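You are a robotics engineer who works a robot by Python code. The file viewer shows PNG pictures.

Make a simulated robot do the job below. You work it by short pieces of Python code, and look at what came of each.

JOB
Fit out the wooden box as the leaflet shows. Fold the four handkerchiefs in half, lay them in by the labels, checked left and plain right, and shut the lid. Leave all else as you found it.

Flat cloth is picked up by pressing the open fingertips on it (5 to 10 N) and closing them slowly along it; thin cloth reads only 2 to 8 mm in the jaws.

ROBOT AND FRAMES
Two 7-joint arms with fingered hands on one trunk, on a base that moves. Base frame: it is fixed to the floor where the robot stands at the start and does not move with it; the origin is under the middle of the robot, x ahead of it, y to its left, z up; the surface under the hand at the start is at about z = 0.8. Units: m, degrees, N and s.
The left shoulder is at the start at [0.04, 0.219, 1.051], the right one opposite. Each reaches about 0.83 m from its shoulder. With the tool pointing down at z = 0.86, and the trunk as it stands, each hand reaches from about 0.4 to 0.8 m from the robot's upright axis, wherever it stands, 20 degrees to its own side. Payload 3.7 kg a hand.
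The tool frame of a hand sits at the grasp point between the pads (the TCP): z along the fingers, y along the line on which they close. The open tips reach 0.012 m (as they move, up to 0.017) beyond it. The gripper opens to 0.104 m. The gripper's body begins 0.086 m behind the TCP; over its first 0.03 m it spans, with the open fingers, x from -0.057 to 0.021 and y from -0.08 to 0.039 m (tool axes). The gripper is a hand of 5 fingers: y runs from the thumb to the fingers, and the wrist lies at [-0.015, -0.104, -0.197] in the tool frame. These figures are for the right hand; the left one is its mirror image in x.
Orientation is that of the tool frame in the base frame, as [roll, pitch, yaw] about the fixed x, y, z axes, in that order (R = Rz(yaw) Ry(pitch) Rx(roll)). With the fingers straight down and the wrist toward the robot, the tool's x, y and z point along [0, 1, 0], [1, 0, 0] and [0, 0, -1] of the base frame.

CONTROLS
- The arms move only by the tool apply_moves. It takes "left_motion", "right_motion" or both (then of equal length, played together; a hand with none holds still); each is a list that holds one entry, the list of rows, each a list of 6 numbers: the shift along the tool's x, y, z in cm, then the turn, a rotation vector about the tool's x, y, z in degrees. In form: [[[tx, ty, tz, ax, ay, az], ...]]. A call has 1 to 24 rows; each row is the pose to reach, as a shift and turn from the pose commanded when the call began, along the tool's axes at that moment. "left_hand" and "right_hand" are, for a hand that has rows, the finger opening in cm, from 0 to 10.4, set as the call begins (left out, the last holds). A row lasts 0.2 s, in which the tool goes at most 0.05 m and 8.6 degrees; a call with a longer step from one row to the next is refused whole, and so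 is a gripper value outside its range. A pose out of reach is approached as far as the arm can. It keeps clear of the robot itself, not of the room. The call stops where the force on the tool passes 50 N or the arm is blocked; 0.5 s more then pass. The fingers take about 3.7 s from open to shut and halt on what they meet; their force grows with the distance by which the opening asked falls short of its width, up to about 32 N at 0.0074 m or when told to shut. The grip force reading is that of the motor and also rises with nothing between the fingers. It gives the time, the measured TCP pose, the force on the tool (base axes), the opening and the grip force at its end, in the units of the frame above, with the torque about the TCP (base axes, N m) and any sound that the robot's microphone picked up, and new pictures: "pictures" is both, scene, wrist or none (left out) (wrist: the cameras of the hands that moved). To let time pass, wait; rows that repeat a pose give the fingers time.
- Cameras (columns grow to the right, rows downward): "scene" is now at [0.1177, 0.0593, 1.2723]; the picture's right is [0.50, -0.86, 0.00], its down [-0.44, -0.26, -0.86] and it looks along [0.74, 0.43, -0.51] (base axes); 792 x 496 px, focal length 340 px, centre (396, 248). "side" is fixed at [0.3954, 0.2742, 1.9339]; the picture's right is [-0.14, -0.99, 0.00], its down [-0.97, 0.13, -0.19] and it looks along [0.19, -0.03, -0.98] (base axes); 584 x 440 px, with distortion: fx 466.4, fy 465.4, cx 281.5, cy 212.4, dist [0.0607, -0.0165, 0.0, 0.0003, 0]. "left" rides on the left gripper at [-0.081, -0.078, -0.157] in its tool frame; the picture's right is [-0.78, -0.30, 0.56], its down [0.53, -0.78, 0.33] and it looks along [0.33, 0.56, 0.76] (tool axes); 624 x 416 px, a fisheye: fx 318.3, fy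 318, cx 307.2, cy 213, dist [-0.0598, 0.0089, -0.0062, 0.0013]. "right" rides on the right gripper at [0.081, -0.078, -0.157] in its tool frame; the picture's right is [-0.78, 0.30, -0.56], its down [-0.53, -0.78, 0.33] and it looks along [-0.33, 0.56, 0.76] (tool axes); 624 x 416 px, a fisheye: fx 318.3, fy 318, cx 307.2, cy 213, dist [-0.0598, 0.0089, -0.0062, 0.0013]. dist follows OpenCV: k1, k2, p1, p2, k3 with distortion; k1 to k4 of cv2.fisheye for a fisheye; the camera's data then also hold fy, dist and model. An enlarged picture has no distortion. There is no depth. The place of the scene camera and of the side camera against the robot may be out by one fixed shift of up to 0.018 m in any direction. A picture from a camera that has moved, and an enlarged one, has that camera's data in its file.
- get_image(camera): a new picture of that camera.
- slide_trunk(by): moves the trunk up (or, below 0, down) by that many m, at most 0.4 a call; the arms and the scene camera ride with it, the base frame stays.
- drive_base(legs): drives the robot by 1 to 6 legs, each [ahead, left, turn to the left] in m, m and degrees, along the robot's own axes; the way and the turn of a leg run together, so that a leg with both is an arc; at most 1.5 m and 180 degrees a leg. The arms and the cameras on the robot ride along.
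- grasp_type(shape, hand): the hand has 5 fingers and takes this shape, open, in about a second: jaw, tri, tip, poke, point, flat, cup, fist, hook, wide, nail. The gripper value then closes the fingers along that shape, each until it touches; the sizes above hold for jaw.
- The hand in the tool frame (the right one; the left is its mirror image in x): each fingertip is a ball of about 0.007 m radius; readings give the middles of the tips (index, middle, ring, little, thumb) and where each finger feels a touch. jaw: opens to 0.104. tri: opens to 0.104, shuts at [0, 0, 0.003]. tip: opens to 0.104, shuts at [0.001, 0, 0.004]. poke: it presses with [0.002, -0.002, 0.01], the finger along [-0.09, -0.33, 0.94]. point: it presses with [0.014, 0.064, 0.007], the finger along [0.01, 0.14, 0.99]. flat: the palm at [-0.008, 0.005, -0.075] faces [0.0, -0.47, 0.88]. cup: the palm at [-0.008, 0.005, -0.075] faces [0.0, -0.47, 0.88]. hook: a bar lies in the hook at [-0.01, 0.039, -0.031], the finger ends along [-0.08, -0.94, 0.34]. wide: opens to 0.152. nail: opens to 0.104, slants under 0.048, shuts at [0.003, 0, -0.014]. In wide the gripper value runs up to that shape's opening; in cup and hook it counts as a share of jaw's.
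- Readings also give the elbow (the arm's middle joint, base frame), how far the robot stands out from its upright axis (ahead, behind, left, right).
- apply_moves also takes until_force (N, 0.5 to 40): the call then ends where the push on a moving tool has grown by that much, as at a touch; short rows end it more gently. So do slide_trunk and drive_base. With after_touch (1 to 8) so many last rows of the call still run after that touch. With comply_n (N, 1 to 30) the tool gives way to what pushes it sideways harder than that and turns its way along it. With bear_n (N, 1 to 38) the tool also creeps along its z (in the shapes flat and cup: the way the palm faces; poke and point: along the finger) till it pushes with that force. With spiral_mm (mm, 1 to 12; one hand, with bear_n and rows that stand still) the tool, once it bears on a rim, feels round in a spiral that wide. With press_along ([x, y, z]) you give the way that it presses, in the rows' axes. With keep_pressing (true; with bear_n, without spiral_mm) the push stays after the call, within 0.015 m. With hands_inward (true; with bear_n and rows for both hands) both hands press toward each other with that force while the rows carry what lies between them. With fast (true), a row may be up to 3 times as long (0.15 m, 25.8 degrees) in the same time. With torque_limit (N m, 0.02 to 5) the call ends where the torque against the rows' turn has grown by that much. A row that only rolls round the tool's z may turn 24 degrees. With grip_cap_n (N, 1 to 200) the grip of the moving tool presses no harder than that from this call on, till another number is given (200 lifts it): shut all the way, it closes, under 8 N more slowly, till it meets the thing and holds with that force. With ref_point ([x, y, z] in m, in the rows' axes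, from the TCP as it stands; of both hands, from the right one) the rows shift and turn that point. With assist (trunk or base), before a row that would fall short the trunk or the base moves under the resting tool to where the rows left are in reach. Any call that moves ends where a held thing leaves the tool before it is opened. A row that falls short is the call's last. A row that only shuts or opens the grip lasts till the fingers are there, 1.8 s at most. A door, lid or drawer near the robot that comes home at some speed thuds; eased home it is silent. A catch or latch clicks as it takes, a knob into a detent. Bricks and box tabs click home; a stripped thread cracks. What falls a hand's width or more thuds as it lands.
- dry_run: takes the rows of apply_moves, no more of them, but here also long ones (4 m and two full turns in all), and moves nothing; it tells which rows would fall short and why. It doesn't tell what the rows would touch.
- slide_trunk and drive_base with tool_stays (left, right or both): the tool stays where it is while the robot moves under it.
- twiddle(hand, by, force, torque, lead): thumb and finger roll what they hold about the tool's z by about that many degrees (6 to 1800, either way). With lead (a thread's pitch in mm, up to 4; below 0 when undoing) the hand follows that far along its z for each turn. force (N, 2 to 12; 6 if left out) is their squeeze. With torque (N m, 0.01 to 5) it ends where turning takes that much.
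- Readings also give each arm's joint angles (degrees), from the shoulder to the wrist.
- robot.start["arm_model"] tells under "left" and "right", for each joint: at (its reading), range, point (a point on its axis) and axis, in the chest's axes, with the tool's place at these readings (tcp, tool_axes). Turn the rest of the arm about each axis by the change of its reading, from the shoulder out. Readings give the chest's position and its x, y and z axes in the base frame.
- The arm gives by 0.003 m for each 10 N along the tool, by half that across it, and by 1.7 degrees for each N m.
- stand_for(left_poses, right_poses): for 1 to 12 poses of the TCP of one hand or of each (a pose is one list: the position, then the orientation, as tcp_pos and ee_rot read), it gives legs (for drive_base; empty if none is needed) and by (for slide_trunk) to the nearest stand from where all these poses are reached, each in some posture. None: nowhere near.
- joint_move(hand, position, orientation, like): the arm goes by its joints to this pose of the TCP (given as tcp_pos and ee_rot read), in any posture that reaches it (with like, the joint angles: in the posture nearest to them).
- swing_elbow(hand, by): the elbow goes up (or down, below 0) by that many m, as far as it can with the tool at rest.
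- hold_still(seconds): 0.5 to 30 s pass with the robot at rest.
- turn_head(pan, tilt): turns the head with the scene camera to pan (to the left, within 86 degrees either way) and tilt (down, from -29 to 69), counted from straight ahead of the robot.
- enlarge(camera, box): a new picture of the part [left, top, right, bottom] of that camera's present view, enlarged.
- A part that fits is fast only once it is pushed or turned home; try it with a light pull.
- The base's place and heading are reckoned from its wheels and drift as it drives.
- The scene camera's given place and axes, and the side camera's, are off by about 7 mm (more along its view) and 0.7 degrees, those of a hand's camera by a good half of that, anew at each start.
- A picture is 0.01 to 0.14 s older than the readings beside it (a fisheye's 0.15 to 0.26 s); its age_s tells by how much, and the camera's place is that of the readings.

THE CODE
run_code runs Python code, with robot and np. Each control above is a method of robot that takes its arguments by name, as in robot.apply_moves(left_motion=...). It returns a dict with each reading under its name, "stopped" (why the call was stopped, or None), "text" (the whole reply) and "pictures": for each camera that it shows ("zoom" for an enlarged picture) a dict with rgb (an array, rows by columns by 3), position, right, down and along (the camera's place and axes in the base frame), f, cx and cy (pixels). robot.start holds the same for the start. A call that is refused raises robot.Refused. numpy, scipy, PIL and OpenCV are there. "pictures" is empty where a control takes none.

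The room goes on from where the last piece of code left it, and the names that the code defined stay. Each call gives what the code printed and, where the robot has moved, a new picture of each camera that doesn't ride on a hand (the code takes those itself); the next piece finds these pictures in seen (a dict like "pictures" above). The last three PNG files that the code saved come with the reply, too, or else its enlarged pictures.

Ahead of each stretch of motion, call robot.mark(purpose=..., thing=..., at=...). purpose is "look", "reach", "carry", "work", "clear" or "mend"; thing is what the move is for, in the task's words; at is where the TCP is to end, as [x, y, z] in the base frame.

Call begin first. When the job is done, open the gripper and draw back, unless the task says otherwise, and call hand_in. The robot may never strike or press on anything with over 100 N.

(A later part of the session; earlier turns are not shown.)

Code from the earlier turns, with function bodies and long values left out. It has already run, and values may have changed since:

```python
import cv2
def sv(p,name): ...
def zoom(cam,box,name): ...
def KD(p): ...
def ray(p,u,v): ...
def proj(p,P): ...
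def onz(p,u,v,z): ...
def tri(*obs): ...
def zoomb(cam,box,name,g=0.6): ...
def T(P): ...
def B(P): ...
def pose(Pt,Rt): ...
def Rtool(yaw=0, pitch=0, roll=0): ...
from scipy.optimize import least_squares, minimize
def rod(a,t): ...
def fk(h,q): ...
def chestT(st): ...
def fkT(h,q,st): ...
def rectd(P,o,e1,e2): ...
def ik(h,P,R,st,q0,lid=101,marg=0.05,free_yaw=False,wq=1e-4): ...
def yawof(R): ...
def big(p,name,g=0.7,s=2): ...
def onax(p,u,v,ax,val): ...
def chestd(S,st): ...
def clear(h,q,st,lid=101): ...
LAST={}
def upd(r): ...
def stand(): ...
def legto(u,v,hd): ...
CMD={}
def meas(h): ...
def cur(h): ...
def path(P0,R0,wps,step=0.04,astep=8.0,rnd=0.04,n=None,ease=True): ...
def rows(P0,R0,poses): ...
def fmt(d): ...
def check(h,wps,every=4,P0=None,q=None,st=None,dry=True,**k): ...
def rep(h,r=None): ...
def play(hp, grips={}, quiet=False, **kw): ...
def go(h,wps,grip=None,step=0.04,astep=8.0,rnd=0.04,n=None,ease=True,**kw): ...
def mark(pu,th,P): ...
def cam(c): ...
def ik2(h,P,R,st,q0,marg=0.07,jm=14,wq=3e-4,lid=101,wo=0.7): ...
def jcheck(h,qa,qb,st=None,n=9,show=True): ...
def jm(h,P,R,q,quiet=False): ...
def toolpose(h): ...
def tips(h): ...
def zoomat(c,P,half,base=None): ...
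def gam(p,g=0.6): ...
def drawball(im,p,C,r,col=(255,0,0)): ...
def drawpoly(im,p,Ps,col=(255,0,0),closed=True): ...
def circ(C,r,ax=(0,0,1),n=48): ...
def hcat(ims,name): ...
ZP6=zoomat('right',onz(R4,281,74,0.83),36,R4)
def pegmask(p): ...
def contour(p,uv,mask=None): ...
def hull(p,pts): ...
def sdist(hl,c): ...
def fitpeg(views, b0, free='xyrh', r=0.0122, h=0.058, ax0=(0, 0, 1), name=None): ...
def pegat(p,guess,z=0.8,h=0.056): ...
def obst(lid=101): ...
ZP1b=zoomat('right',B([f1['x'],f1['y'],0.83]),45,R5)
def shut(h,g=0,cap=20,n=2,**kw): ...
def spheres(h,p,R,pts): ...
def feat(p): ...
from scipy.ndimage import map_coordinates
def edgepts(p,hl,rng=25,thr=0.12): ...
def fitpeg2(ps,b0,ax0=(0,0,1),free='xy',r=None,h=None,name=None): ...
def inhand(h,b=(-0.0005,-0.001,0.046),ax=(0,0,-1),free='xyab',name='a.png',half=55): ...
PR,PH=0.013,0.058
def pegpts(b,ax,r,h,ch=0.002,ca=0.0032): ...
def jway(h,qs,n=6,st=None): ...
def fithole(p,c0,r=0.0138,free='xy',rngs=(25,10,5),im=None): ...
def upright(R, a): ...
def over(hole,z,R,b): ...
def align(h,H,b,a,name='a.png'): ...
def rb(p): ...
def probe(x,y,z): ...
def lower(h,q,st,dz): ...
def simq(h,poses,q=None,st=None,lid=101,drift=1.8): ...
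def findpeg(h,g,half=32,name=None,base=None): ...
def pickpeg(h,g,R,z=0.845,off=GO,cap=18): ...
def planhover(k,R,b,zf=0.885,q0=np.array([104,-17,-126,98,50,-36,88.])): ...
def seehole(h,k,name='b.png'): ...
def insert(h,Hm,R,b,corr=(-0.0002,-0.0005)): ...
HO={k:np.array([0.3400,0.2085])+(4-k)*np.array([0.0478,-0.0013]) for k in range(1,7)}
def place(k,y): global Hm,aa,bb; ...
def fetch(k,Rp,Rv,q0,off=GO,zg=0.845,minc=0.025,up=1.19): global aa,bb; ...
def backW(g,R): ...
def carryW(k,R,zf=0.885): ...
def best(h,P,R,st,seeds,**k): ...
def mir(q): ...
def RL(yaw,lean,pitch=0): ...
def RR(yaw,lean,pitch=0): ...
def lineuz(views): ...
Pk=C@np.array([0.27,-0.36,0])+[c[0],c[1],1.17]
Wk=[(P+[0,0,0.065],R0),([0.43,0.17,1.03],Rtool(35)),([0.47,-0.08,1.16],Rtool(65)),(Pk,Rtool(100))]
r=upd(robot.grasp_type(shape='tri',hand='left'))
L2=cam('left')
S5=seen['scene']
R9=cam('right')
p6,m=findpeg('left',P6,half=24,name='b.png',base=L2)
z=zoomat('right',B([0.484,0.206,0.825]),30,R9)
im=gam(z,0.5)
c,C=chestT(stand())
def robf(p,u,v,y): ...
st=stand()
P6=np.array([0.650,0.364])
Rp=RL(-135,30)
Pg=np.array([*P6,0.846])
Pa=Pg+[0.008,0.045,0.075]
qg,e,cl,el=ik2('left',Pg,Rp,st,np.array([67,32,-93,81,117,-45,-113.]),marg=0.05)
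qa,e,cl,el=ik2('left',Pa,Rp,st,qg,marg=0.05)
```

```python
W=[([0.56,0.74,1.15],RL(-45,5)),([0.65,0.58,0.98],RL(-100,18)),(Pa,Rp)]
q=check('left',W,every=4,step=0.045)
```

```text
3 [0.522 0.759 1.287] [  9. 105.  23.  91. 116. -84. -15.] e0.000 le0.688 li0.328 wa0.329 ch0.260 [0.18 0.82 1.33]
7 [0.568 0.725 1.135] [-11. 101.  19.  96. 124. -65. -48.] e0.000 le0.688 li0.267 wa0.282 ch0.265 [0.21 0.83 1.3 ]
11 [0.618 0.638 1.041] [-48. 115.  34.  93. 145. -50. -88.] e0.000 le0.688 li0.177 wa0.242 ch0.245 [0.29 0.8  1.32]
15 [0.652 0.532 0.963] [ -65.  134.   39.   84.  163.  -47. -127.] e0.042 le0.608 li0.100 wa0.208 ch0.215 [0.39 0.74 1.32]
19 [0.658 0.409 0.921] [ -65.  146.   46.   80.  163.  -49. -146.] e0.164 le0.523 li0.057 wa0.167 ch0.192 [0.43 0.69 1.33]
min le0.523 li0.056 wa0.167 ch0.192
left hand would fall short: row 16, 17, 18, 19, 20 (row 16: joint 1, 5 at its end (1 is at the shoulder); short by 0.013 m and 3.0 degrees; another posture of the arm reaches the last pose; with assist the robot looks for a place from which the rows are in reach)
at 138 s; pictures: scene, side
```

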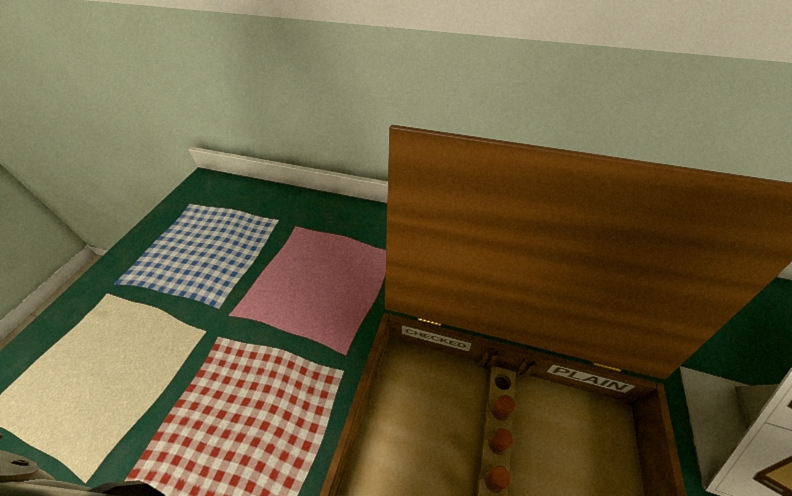

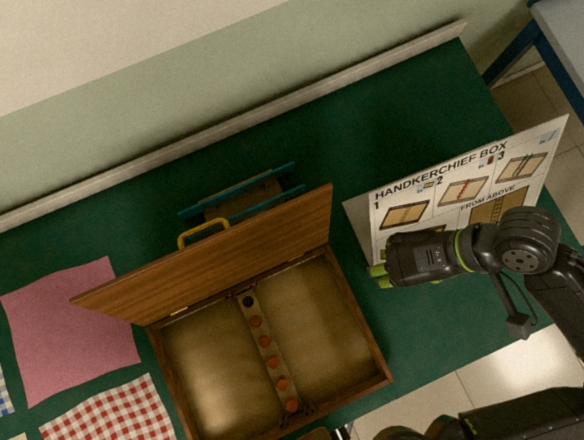

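```python
Pv=[0.635,0.66,0.99]; Rv=RL(-85,16)
qv,e,cl,el=ik2('left',Pv,Rv,st,np.array([65,55,-75,75,120,-55,-80.]),marg=0.05); print(qv.round(0),e)
r=jm('left',Pv,Rv,qv)
W=[([0.66,0.52,0.95],RL(-118,26)),(Pa,Rp)]
q=check('left',W,every=3,step=0.03)
```

```text
[ 70.  70. -73.  85. 117. -65. -85.] 1.1022036675006237e-06
left P [0.6351 0.6598 0.9898] yaw -84.8 z [ 0.276  0.025 -0.961] F [-1.1  0.1  0.7] w 0.1022 g 0.1 q [ 68.  70. -69.  86. 115. -66. -84.] el [0.295 0.811 1.189] le0.687 li0.201 wa0.228 ch0.252 cz 1.231
2 [0.648 0.589 0.97 ] [ 63.  61. -65.  85. 115. -68. -96.] e0.000 le0.659 li0.140 wa0.222 ch0.238 [0.33 0.79 1.16]
5 [0.659 0.506 0.946] [  61.   49.  -63.   81.  112.  -72. -109.] e0.000 le0.584 li0.080 wa0.203 ch0.216 [0.38 0.75 1.13]
8 [0.658 0.422 0.924] [  59.   37.  -63.   76.  108.  -75. -117.] e0.000 le0.509 li0.045 wa0.182 ch0.191 [0.41 0.7  1.11]
9 [0.658 0.409 0.921] [  59.   35.  -62.   75.  108.  -76. -118.] e0.000 le0.497 li0.045 wa0.179 ch0.187 [0.41 0.69 1.1 ]
min le0.497 li0.045 wa0.179 ch0.187
every row is in reach
at 142 s; pictures: scene, side
```

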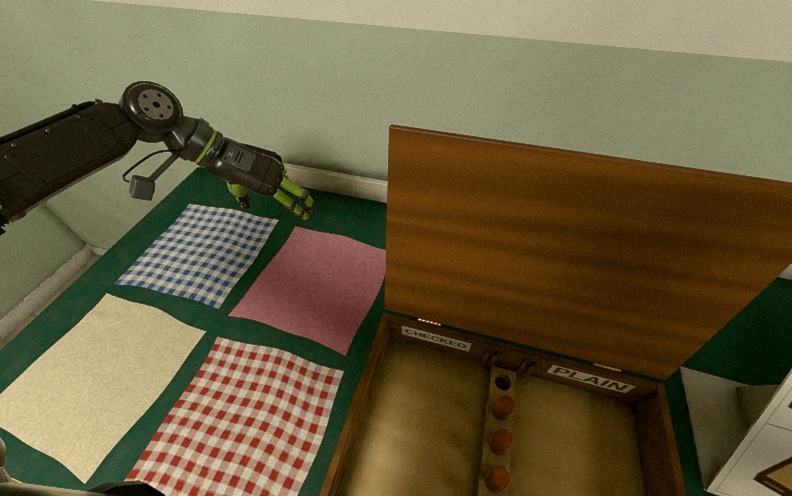

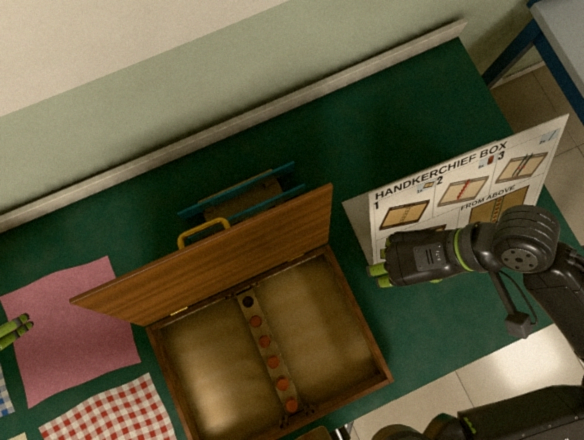

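```python
ZL0=zoomat('left',B([*P6,0.83]),30); print(fitpeg2([ZL0],pegat(ZL0,P6,h=PH)))
Pa=np.array([0.653,0.385,0.905]); W=[([0.66,0.52,0.95],RL(-118,26)),(Pa,Rp)]
check('left',W,every=30,step=0.03,dry=False)
r=go('left',W,step=0.03,grip=4.4)
L3=cam('left'); ZL1=zoomat('left',B([*P6,0.83]),45,L3); f=fitpeg2([ZL1],pegat(ZL1,P6,h=PH),name='a.png'); print(f)
print(fitpeg2([ZL0,ZL1],[f['x'],f['y'],0.8],free='xyz'))
tp=tips('left'); z=zoomat('left',tp[0],36,L3); im=gam(z,0.5)
for k in (0,1,4): drawball(im,z,tp[k],0.007)
hcat([im],'b.png'); print(LAST['left_fingertips'])
```

```text
{'x': 0.658, 'y': 0.3714, 'z': 0.8, 'r': 0.013, 'h': 0.058, 'a': 0.0, 'b': 0.0, 'med': 1.0897}
10 [0.653 0.385 0.905] [  57.   32.  -63.   75.  105.  -73. -116.] e0.000 le0.474 li0.043 wa0.184 ch0.179 [0.42 0.67 1.09]
min le0.474 li0.043 wa0.184 ch0.179
left P [0.6536 0.385  0.9057] yaw -134.9 z [ 0.352 -0.351 -0.868] F [-1.8  0.9  0. ] w 0.043 g 0.0 q [  62.   34.  -72.   75.  112.  -69. -118.] el [0.422 0.683 1.111] le0.472 li0.044 wa0.183 ch0.187 cz 1.232
   > left joints allow a turn about the tool's z of: [170.0, -70.0]
{'x': 0.6616, 'y': 0.3698, 'z': 0.8, 'r': 0.013, 'h': 0.058, 'a': 0.0, 'b': 0.0, 'med': 1.2948}
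{'x': 0.6629, 'y': 0.3612, 'z': 0.7904, 'r': 0.013, 'h': 0.058, 'a': 0.0, 'b': 0.0, 'med': 1.7185}
[[-0.0086, 0.0288, 0.0036], [0.0096, 0.029, 0.0043], [0.0251, -0.0072, -0.0557], [0.0366, -0.008, -0.0618], [0.0002, -0.0312, 0.0033]]
at 145 s; pictures: scene, side, a.png, b.png
```

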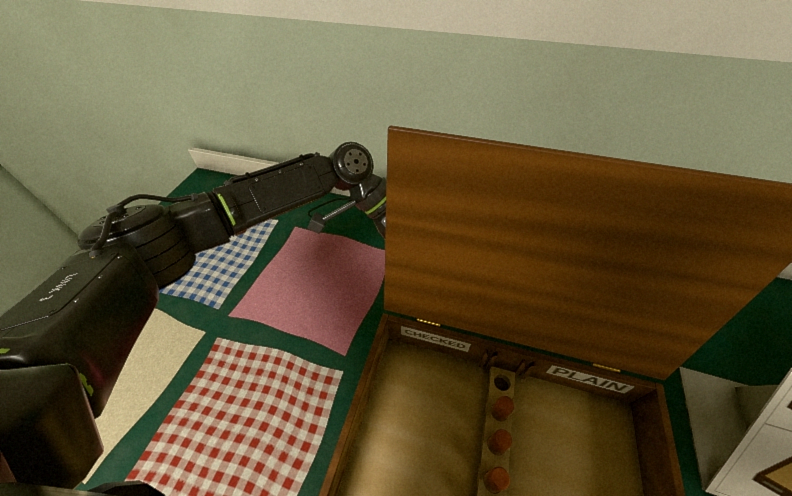

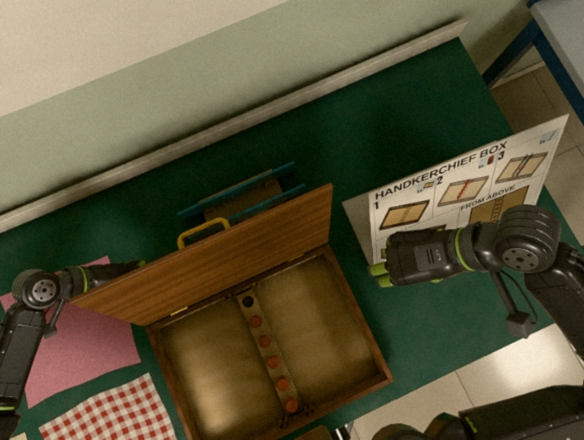

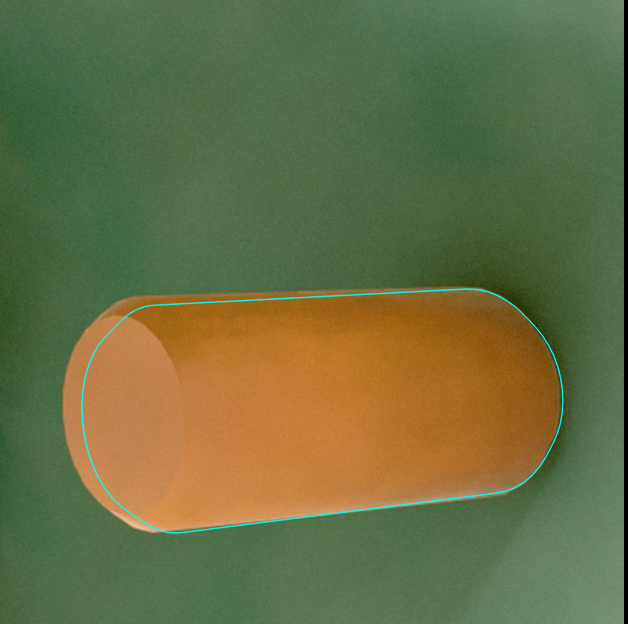

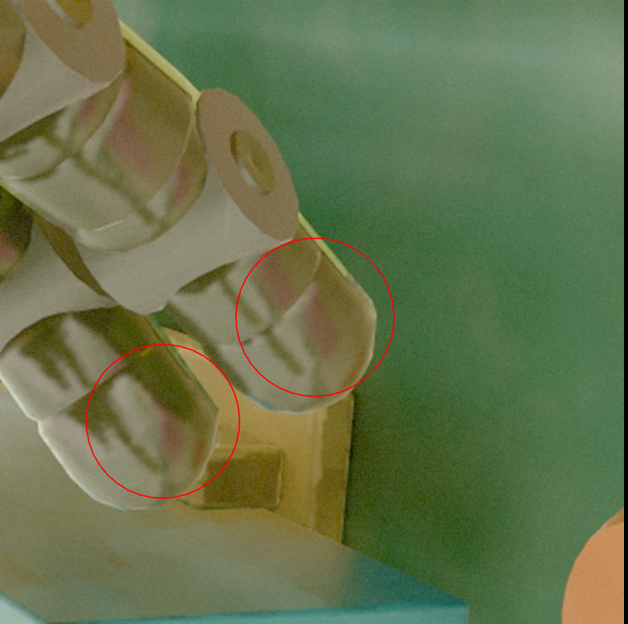

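```python
b0=[0.6600,0.374,0.805]
for fr in ('xyz','xyzh','xyrh'):
    print(fr,fitpeg2([ZL1],b0 if 'z' in fr else [0.6616,0.3698,0.8],free=fr,name='a.png' if fr=='xyzh' else None), fitpeg2([ZL0],[0.658,0.3714,0.8],free=fr))
print('right cam',fitpeg2([ZP6],[0.6478,0.3549,0.8],free='xyzh'),fitpeg2([ZP1b],[0.7031,-0.121,0.8],free='xyzh'))
print(T(L3['position']),T(ZL0['position']))
```

```text
xyz {'x': 0.6593, 'y': 0.3755, 'z': 0.8074, 'r': 0.013, 'h': 0.058, 'a': 0.0, 'b': 0.0, 'med': 1.1782} {'x': 0.6546, 'y': 0.3791, 'z': 0.8072, 'r': 0.013, 'h': 0.058, 'a': 0.0, 'b': 0.0, 'med': 0.3943}
xyzh {'x': 0.6591, 'y': 0.376, 'z': 0.8081, 'r': 0.013, 'h': 0.0577, 'a': 0.0, 'b': 0.0, 'med': 1.0733} {'x': 0.6546, 'y': 0.3791, 'z': 0.8071, 'r': 0.013, 'h': 0.058, 'a': 0.0, 'b': 0.0, 'med': 0.5235}
xyrh {'x': 0.6614, 'y': 0.369, 'z': 0.8, 'r': 0.0135, 'h': 0.06, 'a': 0.0, 'b': 0.0, 'med': 1.1313} {'x': 0.658, 'y': 0.3711, 'z': 0.8, 'r': 0.0133, 'h': 0.0593, 'a': 0.0, 'b': 0.0, 'med': 0.5901}
right cam {'x': 0.6479, 'y': 0.359, 'z': 0.7968, 'r': 0.013, 'h': 0.0584, 'a': 0.0, 'b': 0.0, 'med': 0.5363} {'x': 0.7033, 'y': -0.1208, 'z': 0.8, 'r': 0.013, 'h': 0.0576, 'a': 0.0, 'b': 0.0, 'med': 0.6065}
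[0.6034 0.5446 1.0028] [0.5069 0.726  1.1194]
at 145 s; pictures: a.png
```

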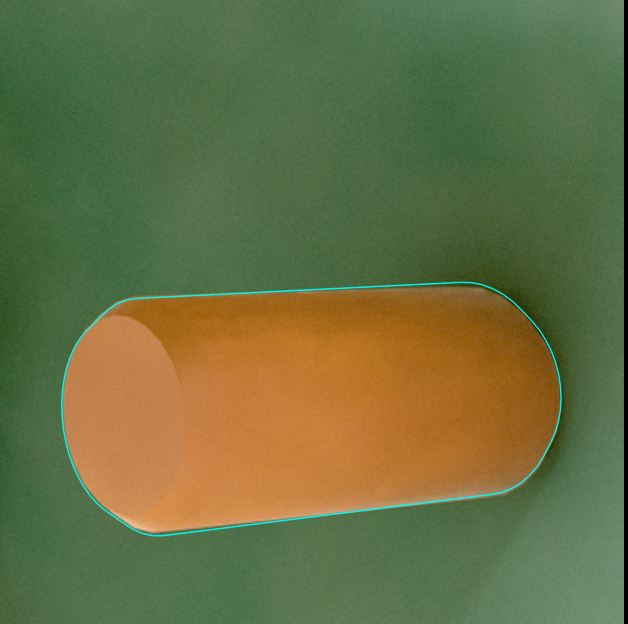

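```python
pb=np.array([0.6596,0.3752,0.8074]); Pg=pb+[0,0,0.0435]-Rp@[0.0015,-0.0015,0.0035]
r=go('left',[(Pg-Rp@[0,0,0.012]+[0,0,0.012],Rp),(Pg,Rp)],step=0.018,grip=4.0,rnd=0.01)
z=zoomat('left',B(pb+[0,0,0.03]),55); f=fitpeg2([z],pb,free='xyz',name='b.png'); print(f)
Pm,Rm=meas('left'); pb2=np.array([f['x'],f['y'],f['z']]); print('axis point in tool',Rm.T@(pb2+[0,0,0.0435]-Pm))
```

```text
left P [0.6565 0.3755 0.8526] yaw -135.0 z [ 0.35  -0.35  -0.869] F [-1.5  1.   0.2] w 0.0381 g 0.0 q [  59.   30.  -74.   68.  111.  -66. -124.] el [0.425 0.663 1.09 ] le0.469 li0.057 wa0.180 ch0.174 cz 1.231
   > left joints allow a turn about the tool's z of: [170.0, -80.0]
{'x': 0.6583, 'y': 0.3736, 'z': 0.8041, 'r': 0.013, 'h': 0.058, 'a': 0.0, 'b': 0.0, 'med': 1.2453}
axis point in tool [-0.0002  0.0001  0.0056]
at 146 s; pictures: scene, side, b.png
```

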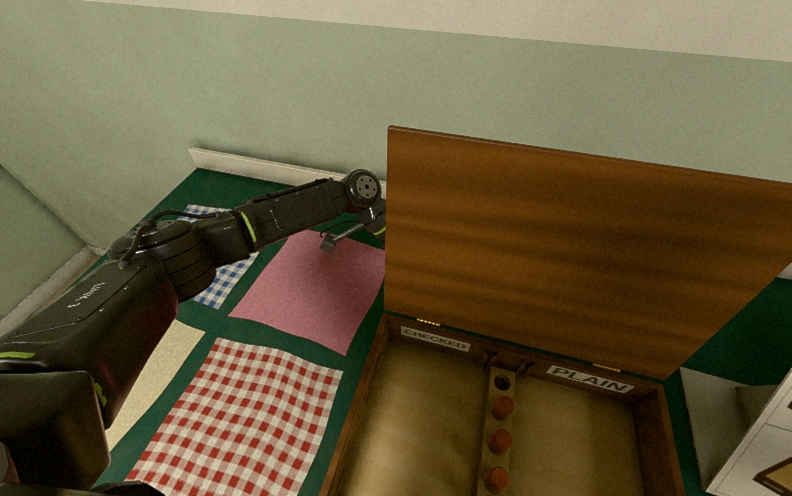

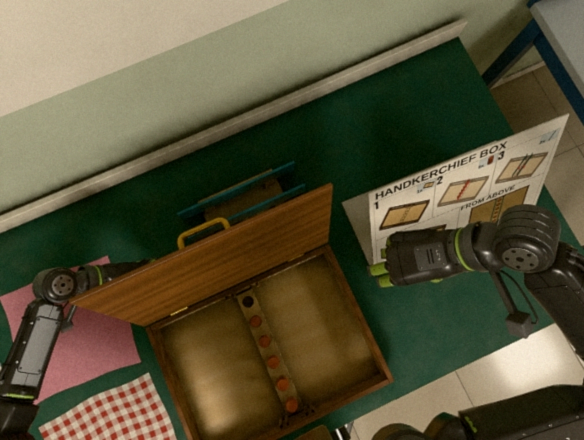

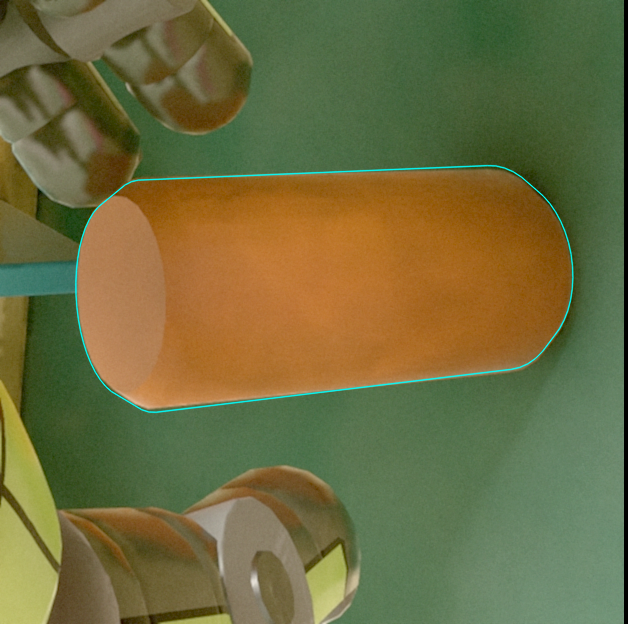

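```python
P,R=cur('left'); P2=P+[0,0,-0.0025]+R@[0,0.001,0]
r=play({'left':[(P2,R)]*3},{'left':0},grip_cap_n=16)
Pm,Rm=meas('left'); bl=Rm.T@(pb2-Pm); al=Rm.T@[0,0,1.]; print(bl,al)
bl,al=inhand('left',b=bl,ax=al,free='xyab',half=60)
```

```text
left P [0.6559 0.3757 0.8515] yaw -134.9 z [ 0.351 -0.35  -0.869] F [-1.7  1.  -0.3] w 0.0178 g 16.0 q [  59.   30.  -74.   68.  111.  -66. -124.] el [0.423 0.662 1.09 ] le0.469 li0.057 wa0.180 ch0.174 cz 1.231
   > left_mean force: [-1.89, 0.57, -0.15]
   > left_touch: [[-0.006, 0.0082, 0.0062], [0.0078, 0.0092, 0.0043], -, -, [0.001, -0.0148, 0.0028]]
   > right_mean force: [-0.01, 0.13, -0.03]
   > left joints allow a turn about the tool's z of: [170.0, -80.0]
[-0.0207 -0.0002  0.0428] [ 0.4955  0.     -0.8686]
in hand: bottom [-0.02   -0.0005  0.0432] axis [ 0.605 -0.019 -0.796] at pads [ 0.0102 -0.0015  0.0035] med 1.1488
at 147 s; pictures: scene, side, a.png
```

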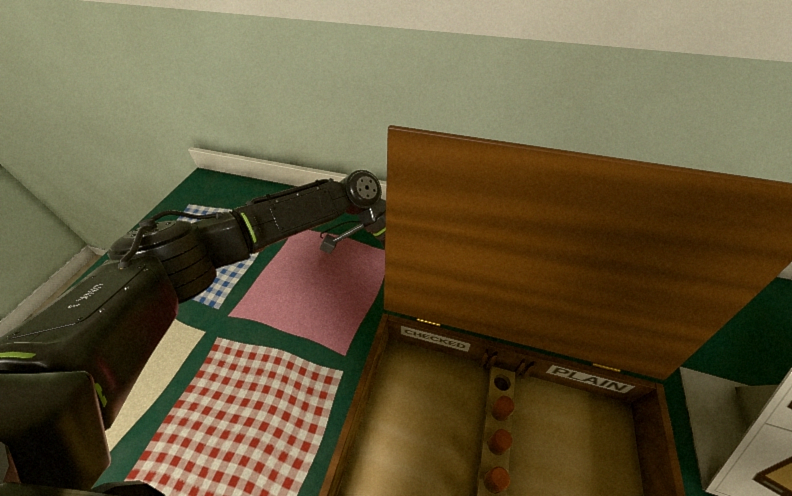

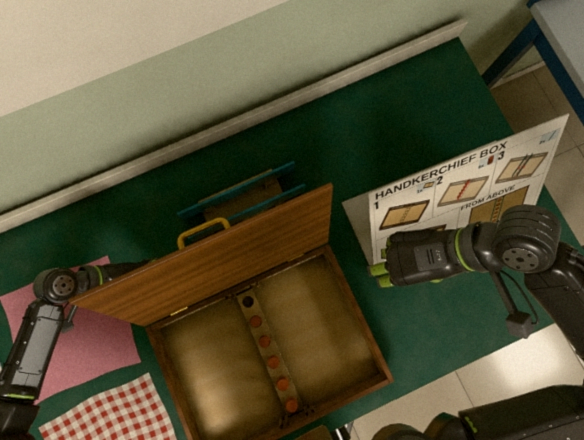

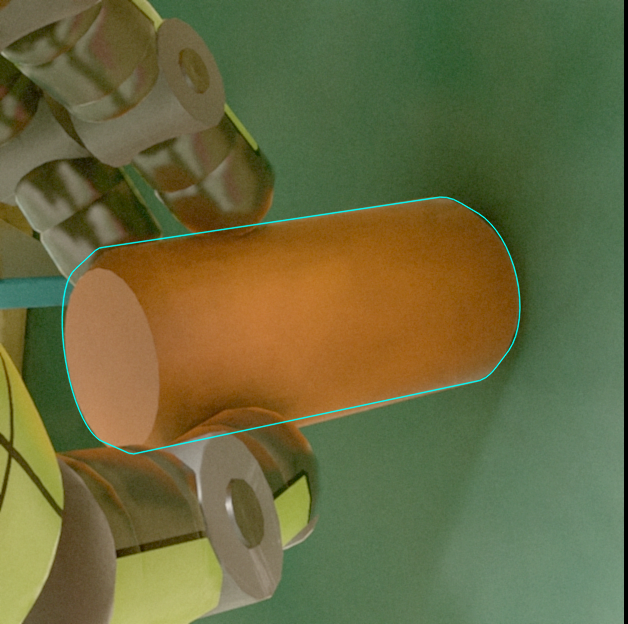

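```python
EXTRA={'left':(([0.017,0,0.033],0.016),)}
HO[1]=np.array([0.484,0.2085])
P,R=cur('left'); Rh=RL(-90,30)
W=[(P+[0,0.01,0.05],R),([0.66,0.53,0.95],RL(-120,30)),([0.54,0.57,0.99],RL(-100,28)),([0.42,0.44,0.99],RL(-90,28)),([0.45,0.25,0.975],Rh),([0.465,0.212,0.945],Rh)]
q=check('left',W,every=3,step=0.04)
check('left',[([0.484,0.2085,0.90],Rh),([0.484,0.2085,0.858],Rh)],P0=W[-1],q=q,n=20,every=10)
```

```text
2 [0.657 0.435 0.918] [  60.   41.  -67.   78.  112.  -70. -117.] e0.000 le0.521 li0.047 wa0.192 ch0.200 [0.4  0.71 1.11]
5 [0.639 0.533 0.956] [  56.   57.  -60.   88.  114.  -68. -110.] e0.000 le0.609 li0.090 wa0.238 ch0.230 [0.34 0.77 1.14]
8 [0.538 0.557 0.987] [ 46.  81. -55. 119. 111. -49. -88.] e0.000 le0.623 li0.101 wa0.340 ch0.251 [0.23 0.83 1.2 ]
11 [0.456 0.478 0.99 ] [ 42.  84. -57. 143.  76. -40. -44.] e0.021 le0.558 li0.087 wa0.410 ch0.127 [0.22 0.83 1.2 ]
14 [0.43  0.374 0.985] [ 42.  55. -63. 143.  42. -66. -11.] e0.091 le0.468 li0.042 wa0.393 ch0.062 [0.31 0.77 1.09]
17 [0.45  0.259 0.971] [ 46.  24. -73. 139.  29. -81.  -4.] e0.000 le0.330 li0.071 wa0.430 ch0.030 [0.4  0.63 1.03]
19 [0.465 0.212 0.945] [ 46.  16. -77. 129.  24. -77.  -4.] e0.000 le0.279 li0.050 wa0.415 ch0.045 [0.41 0.59 1.02]
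min le0.279 li0.042 wa0.181 ch0.030
left hand would fall short: row 12, 13, 14, 15, 16, 17, 18, 19, 20 (row 12: joint 4 at its end (1 is at the shoulder); short by 0.007 m and 0.0 degrees; another posture of the arm reaches the last pose; with assist the robot looks for a place from which the rows are in reach)
9 [0.479 0.209 0.902] [ 44.  18. -81. 123.  21. -68.  -5.] e0.000 le0.272 li0.038 wa0.401 ch0.076 [0.4  0.6  1.01]
19 [0.484 0.208 0.858] [ 40.  19. -83. 117.  17. -61.  -7.] e0.000 le0.267 li0.033 wa0.396 ch0.101 [0.38 0.6  1.  ]
min le0.267 li0.033 wa0.396 ch0.047
at 147 s; pictures: scene, side
```

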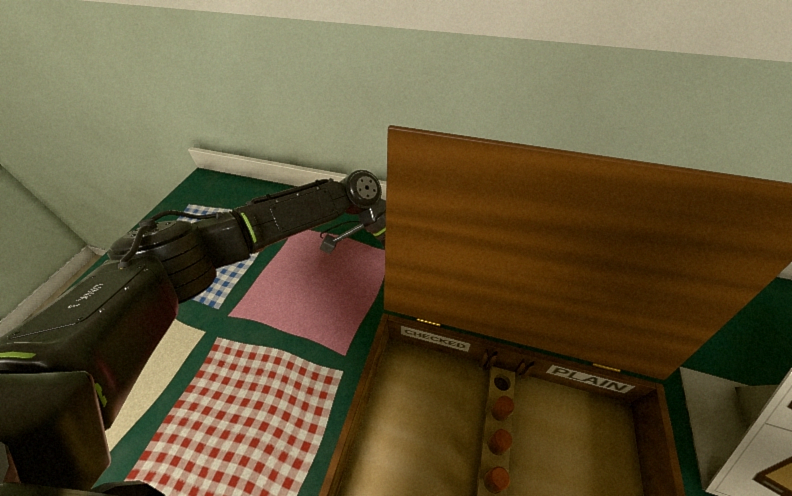

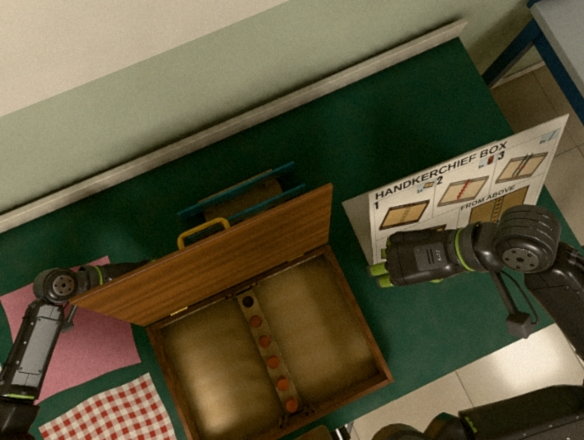

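```python
W=[(P+[0,0.01,0.05],R),([0.655,0.53,0.945],RL(-120,28)),([0.54,0.56,0.97],RL(-102,17)),([0.445,0.46,0.965],RL(-92,10)),([0.445,0.30,0.96],RL(-90,18)),([0.465,0.215,0.945],Rh)]
q=check('left',W,every=3,step=0.04)
```

```text
2 [0.655 0.435 0.916] [  60.   40.  -67.   78.  111.  -70. -116.] e0.000 le0.520 li0.046 wa0.191 ch0.199 [0.4  0.71 1.11]
5 [0.634 0.532 0.948] [  57.   56.  -61.   87.  113.  -70. -107.] e0.000 le0.606 li0.087 wa0.233 ch0.228 [0.35 0.77 1.14]
8 [0.531 0.544 0.968] [ 51.  74. -59. 114. 109. -61. -79.] e0.000 le0.607 li0.084 wa0.333 ch0.250 [0.27 0.82 1.17]
11 [0.455 0.461 0.965] [ 49.  71. -62. 135.  88. -55. -41.] e0.000 le0.527 li0.069 wa0.403 ch0.123 [0.27 0.81 1.16]
14 [0.445 0.347 0.961] [ 51.  46. -68. 140.  57. -66. -11.] e0.000 le0.416 li0.076 wa0.418 ch0.055 [0.36 0.73 1.09]
17 [0.461 0.232 0.948] [ 50.  21. -79. 132.  29. -75.  -1.] e0.000 le0.299 li0.056 wa0.416 ch0.044 [0.41 0.61 1.04]
18 [0.465 0.215 0.945] [ 50.  18. -81. 129.  25. -75.  -0.] e0.000 le0.282 li0.050 wa0.415 ch0.045 [0.42 0.6  1.04]
min le0.282 li0.046 wa0.181 ch0.044
every row is in reach
at 147 s; pictures: scene, side
```

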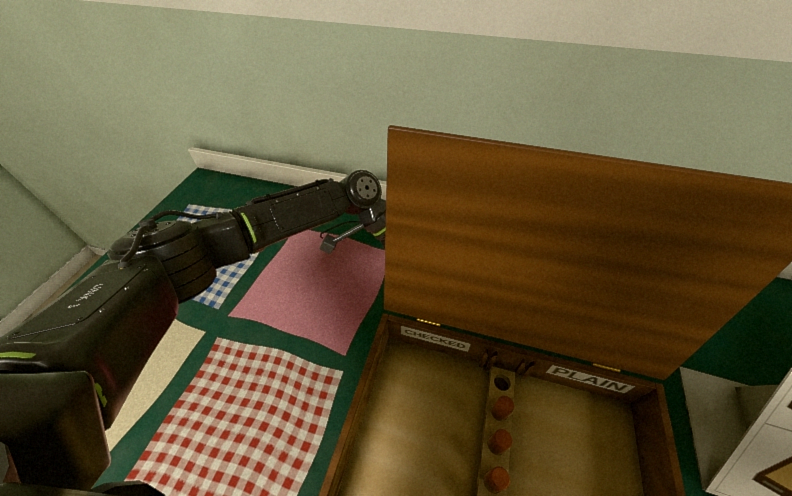

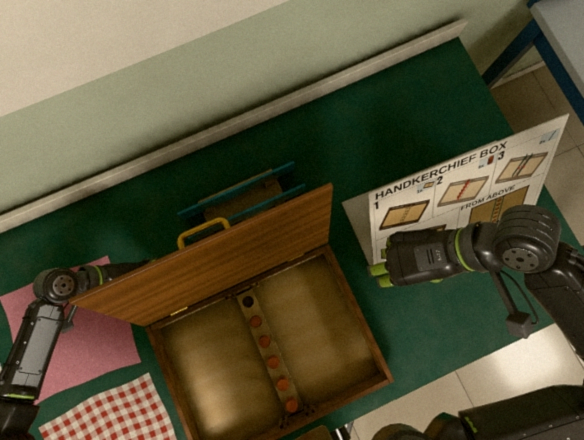

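```python
mark('carry','sixth peg',[0.484,0.2085,0.858])
r=go('left',W,step=0.04)
Pm,Rm=meas('left'); cen=Pm+Rm@[-0.006,-0.002,0.018]
zl=zoomat('left',B(cen),75); zr=zoomat('right',B(cen-[0,0,0.04]),55); zs=zoomat('scene',B(cen),45)
hcat([gam(zl),gam(zr)],'a.png'); hcat([gam(zs)],'b.png')
```

```text
left P [0.4653 0.214  0.9451] yaw -89.9 z [ 0.497  0.001 -0.868] F [-1.2  1.1 -0.2] w 0.0157 g 16.1 q [ 56.  18. -86. 129.  26. -73.   6.] el [0.434 0.602 1.062] le0.279 li0.050 wa0.405 ch0.046 cz 1.232
   > left_touch: [[-0.0047, 0.0071, 0.0047], [0.0081, 0.0119, 0.0038], -, -, [0.0007, -0.0131, 0.0034]]
   > left joints allow a turn about the tool's z of: [160.0, -70.0]
at 152 s; pictures: scene, side, a.png, b.png
```

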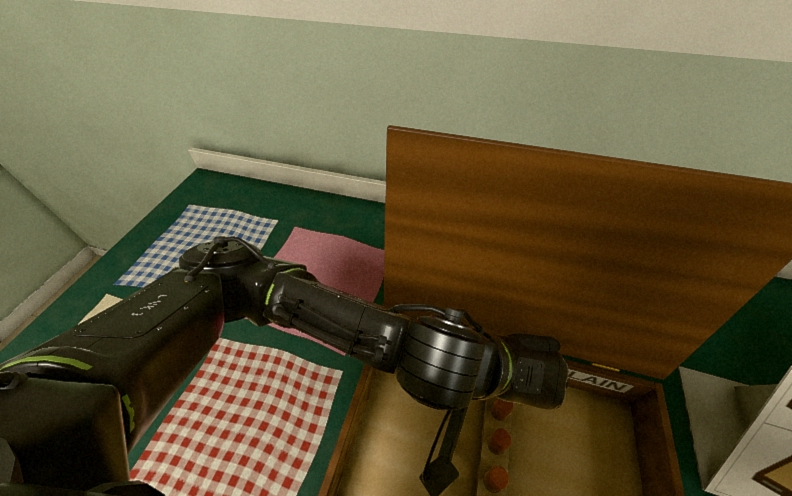

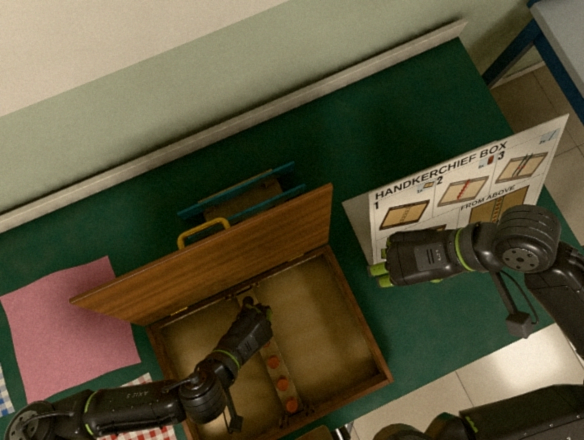

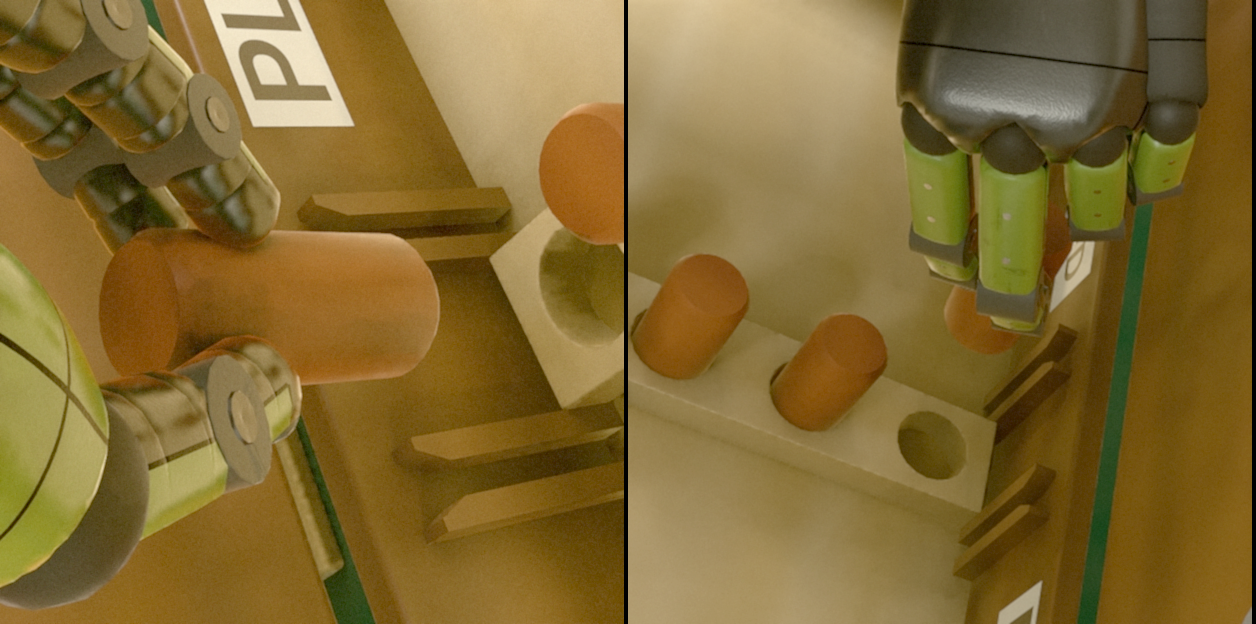

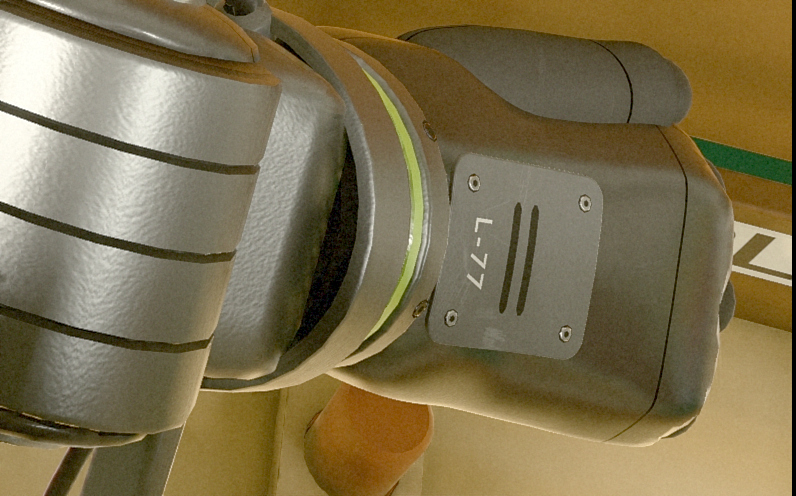

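```python
def lab(p): 
    return cv2.GaussianBlur(cv2.cvtColor(gam(p,0.6),cv2.COLOR_RGB2LAB).astype(np.float32),(0,0),1.2)*[0.6,1.6,1.2]
def snap(Lb,P,n,rng):
    k=np.arange(-rng,rng+0.1,0.5); Q=P+k[:,None]*n
    v=np.stack([map_coordinates(Lb[...,c],[Q[:,1],Q[:,0]],order=1,mode='nearest') for c in range(3)],1)
    g=np.linalg.norm(v[6:]-v[:-6],axis=1)*(1-0.3*np.abs(k[3:-3])/rng); j=np.argmax(g); return Q[j+3],g[j]
def ringpts(Lb,hl,rng,n=120,thr=5):
    e=np.roll(hl,-1,0)-hl; L=np.linalg.norm(e,axis=1); s=np.r_[0,np.cumsum(L)]; out=[]
    for t in np.linspace(0,s[-1],n,endpoint=False):
        i=np.searchsorted(s,t,'right')-1; q,g=snap(Lb,hl[i]+e[i]*(t-s[i])/L[i],np.array([e[i][1],-e[i][0]])/L[i],rng)
        if g>thr: out.append(q)
    return np.array(out)
def fitpeg3(p,b,ax,rngs=(14,7,4),name=None,sil=None,top=None):
    Lb=lab(p); x=np.r_[b,ax[0]/ax[2],ax[1]/ax[2]]
    def mod(x):
        a=np.array([x[3],x[4],1]);a/=np.linalg.norm(a); return hull(p,pegpts(B(x[:3]),B(a),PR,PH)),hull(p,circ(B(x[:3]+a*PH),PR-0.002,B(a))),a
    def solve(x,s,t):
        def f(x): h1,h2,_=mod(x); return np.r_[sdist(h1,s),sdist(h2,t)]
        r=least_squares(f,x,loss='cauchy',f_scale=1.0 if len(s)>30 else 5,x_scale=[.001,.001,.001,.02,.02]); return r.x,np.median(np.abs(r.fun))
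    if sil is not None: x,m=solve(x,np.array(sil,float),np.array(top,float))
    for rng in rngs:
        h1,h2,a=mod(x); x,m=solve(x,ringpts(Lb,h1,rng),ringpts(Lb,h2,rng,50,3))
    h1,h2,a=mod(x)
    if name:
        im=gam(p); [cv2.polylines(im,[(h*16).round().astype(np.int32)],True,(0,255,255),1,cv2.LINE_AA,4) for h in (h1,h2)]; hcat([im],name)
    return x[:3],a,m
b,a,m=fitpeg3(zl,Pm+Rm@[-0.02,0,0.043],np.array([0,0,1.]),rngs=(7,4),name='a.png',sil=[(160,228),(300,230),(380,233),(410,242),(433,280),(439,312),(428,355),(405,374),(350,380),(310,384),(101,310),(108,268),(130,238)],top=[(177,305),(168,265),(172,345),(142,237),(101,305)])
print(b,a,m); bl=Rm.T@(b-Pm); al=Rm.T@a; print('tool',bl,al,'at pads',bl+al*(0.004-bl[2])/al[2])
im=gam(zr); cv2.polylines(im,[(hull(zr,pegpts(B(b),B(a),PR,PH))*16).round().astype(np.int32)],True,(0,255,255),1,cv2.LINE_AA,4); hcat([im],'b.png')
z=zoomat('left',B([*HO[1],0.825]),28); im=gam(z,0.6); hf=fithole(z,[*HO[1],0.828],r=0.0137,free='xyz',im=im,rngs=(50,20,8,4)); print(hf); hcat([im],'c.png')
```

```text
[0.4777 0.2175 0.9012] [-0.1547  0.0108  0.9879] 0.05621315829963465
tool [-0.0111 -0.0034  0.0443] [ 0.3568 -0.0111 -0.9341] at pads [ 0.0043 -0.0039  0.004 ]
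Traceback (most recent call last):
  File "code81", line 31, in <module>
    z=zoomat('left',B([*HO[1],0.825]),28); im=gam(z,0.6); hf=fithole(z,[*HO[1],0.828],r=0.0137,free='xyz',im=im,rngs=(50,20,8,4)); print(hf); hcat([im],'c.png')
                                                             ~~~~~~~^^^^^^^^^^^^^^^^^^^^^^^^^^^^^^^^^^^^^^^^^^^^^^^^^^^^^^^^^^^^^
  File "code35", line 12, in fithole
    pts=np.array(pts); rays=[ray(p,*q) for q in pts]; O=T(rays[0][0]); D=T(np.array([x[1] for x in rays]))
                                                          ~~~~^^^
IndexError: list index out of range
at 152 s; pictures: a.png, b.png
```

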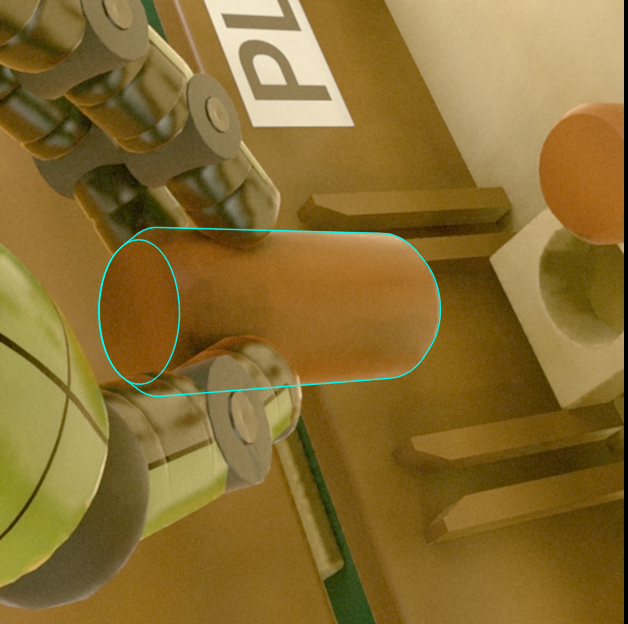

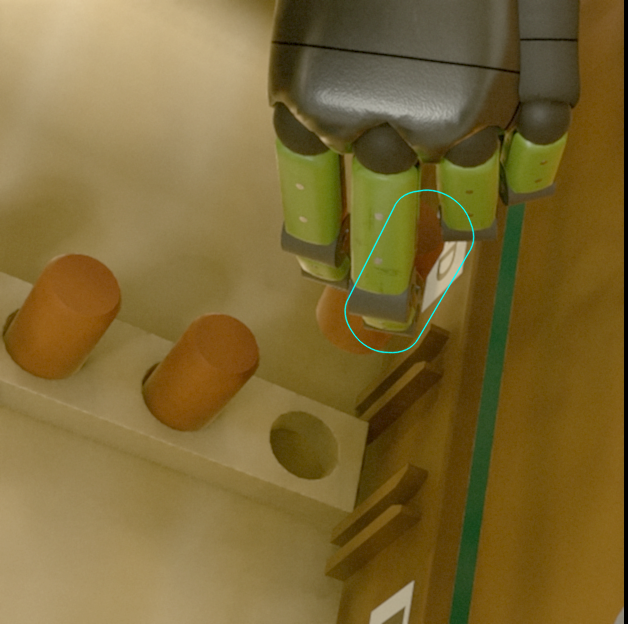

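```python
def fithole3(p,c0,r=0.0137,free='xy',rngs=(30,12,5),name=None,thr=5):
    Lb=lab(p); d=dict(x=c0[0],y=c0[1],z=c0[2],r=r)
    for rng in rngs:
        pts=ringpts(Lb,proj(p,circ(B([d['x'],d['y'],d['z']]),d['r'])),rng,90,thr)
        def res(x):
            e=dict(d);e.update(zip(free,x)); return sdist(hull(p,circ(B([e['x'],e['y'],e['z']]),e['r'])),pts)
        s=least_squares(res,[d[k] for k in free],loss='cauchy',f_scale=1.5,x_scale=0.001); d.update(zip(free,s.x))
    d['med']=np.median(np.abs(s.fun))
    if name: im=gam(p); drawpoly(im,p,circ(B([d['x'],d['y'],d['z']]),d['r']),(0,255,255)); hcat([im],name)
    return {k:round(float(v),4) for k,v in d.items()}
c0=T(onz(zl,594,287,0.828)); print(c0)
z=zoomat('left',B(c0),28); print(fithole3(z,c0)); hf=fithole3(z,c0,free='xyz',name='c.png'); print(hf)
zz=zoomat('left',B(c0-[0.05,0,-0.02]),45); print('peg in hole 2',fitpeg3(zz,c0-[0.048,0,0.013],np.array([0,0,1.]),rngs=(25,12,5),name='a.png'))
print(T(z['position']))
```

```text
[0.4951 0.2105 0.828 ]
{'x': 0.4972, 'y': 0.209, 'z': 0.828, 'r': 0.0137, 'med': 1.4206}
{'x': 0.4923, 'y': 0.2108, 'z': 0.8338, 'r': 0.0137, 'med': 0.1109}
peg in hole 2 (array([0.4471, 0.2101, 0.8155]), array([-0.0068,  0.0017,  1.    ]), np.float64(0.125904360968093))
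[0.3167 0.2911 1.0423]
at 152 s; pictures: c.png, a.png
```

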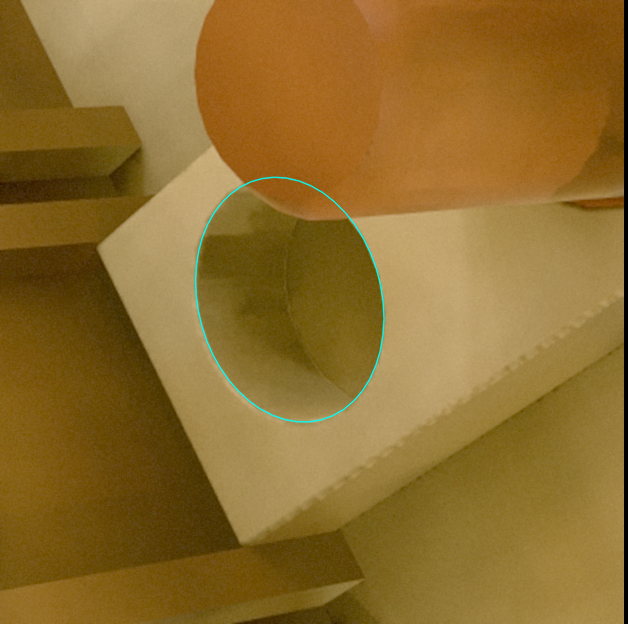

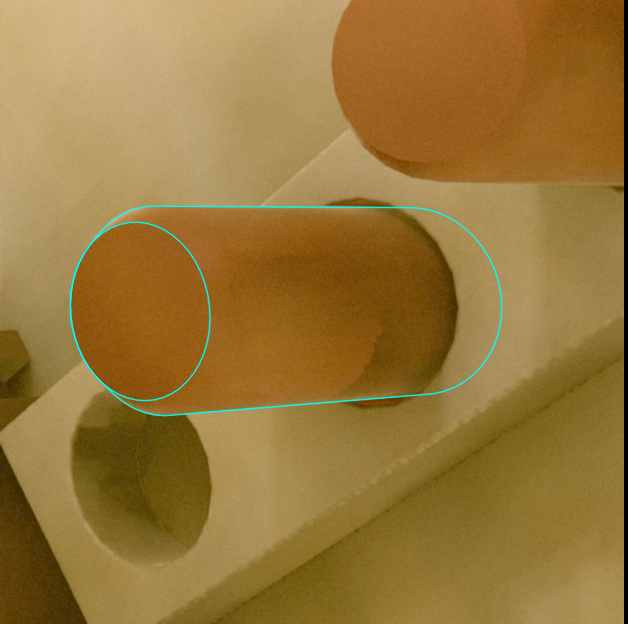

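```python
H1=np.array([0.4957,0.2093]); Ri=upright(Rh,al); print(Ri[:,2])
r=go('left',[(over(H1+[-0.004,0],0.872,Ri,bl),Ri),(over(H1,0.842,Ri,bl),Ri)],step=0.018,rnd=0.008)
def inhand3(h,b,a,name='a.png',half=60):
    Pm,Rm=meas(h); z=zoomat(h,B(Pm+Rm@(b+a*0.022)),half); bw,aw,m=fitpeg3(z,Pm+Rm@b,Rm@a,name=name); print('foot',bw,'axis',aw,'med %.2f'%m); return Rm.T@(bw-Pm),Rm.T@aw,z
bl,al,zl=inhand3('left',bl,al); print(bl,al)
print(fithole3(zl,[*H1,0.8295],r=0.014,name='c.png',rngs=(14,6,4)))
zr=zoomat('right',B([0.484,0.2095,0.86]),45); hcat([gam(zr)],'b.png')
```

```text
[ 0.3568  0.01   -0.9341]
left P [0.4909 0.2055 0.8877] yaw -89.9 z [ 0.357  0.013 -0.934] F [-1.3  0.7  0.2] w 0.0157 g 15.6 q [ 55.  18. -86. 115.  35. -61.  -0.] el [0.43  0.602 1.055] le0.262 li0.021 wa0.378 ch0.097 cz 1.232
   > left_touch: [[-0.0047, 0.0076, 0.0052], [0.0081, 0.0107, 0.0036], -, -, [0.0, -0.0126, 0.0031]]
   > left joints allow a turn about the tool's z of: [170.0, -100.0]
foot [0.4967 0.2093 0.8423] axis [-0.0058  0.0045  1.    ] med 0.08
[-0.0107 -0.0032  0.0446] [ 0.3513 -0.0175 -0.9361]
{'x': 0.494, 'y': 0.2114, 'z': 0.8295, 'r': 0.014, 'med': 0.0126}
at 153 s; pictures: scene, side, a.png, c.png, b.png
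```

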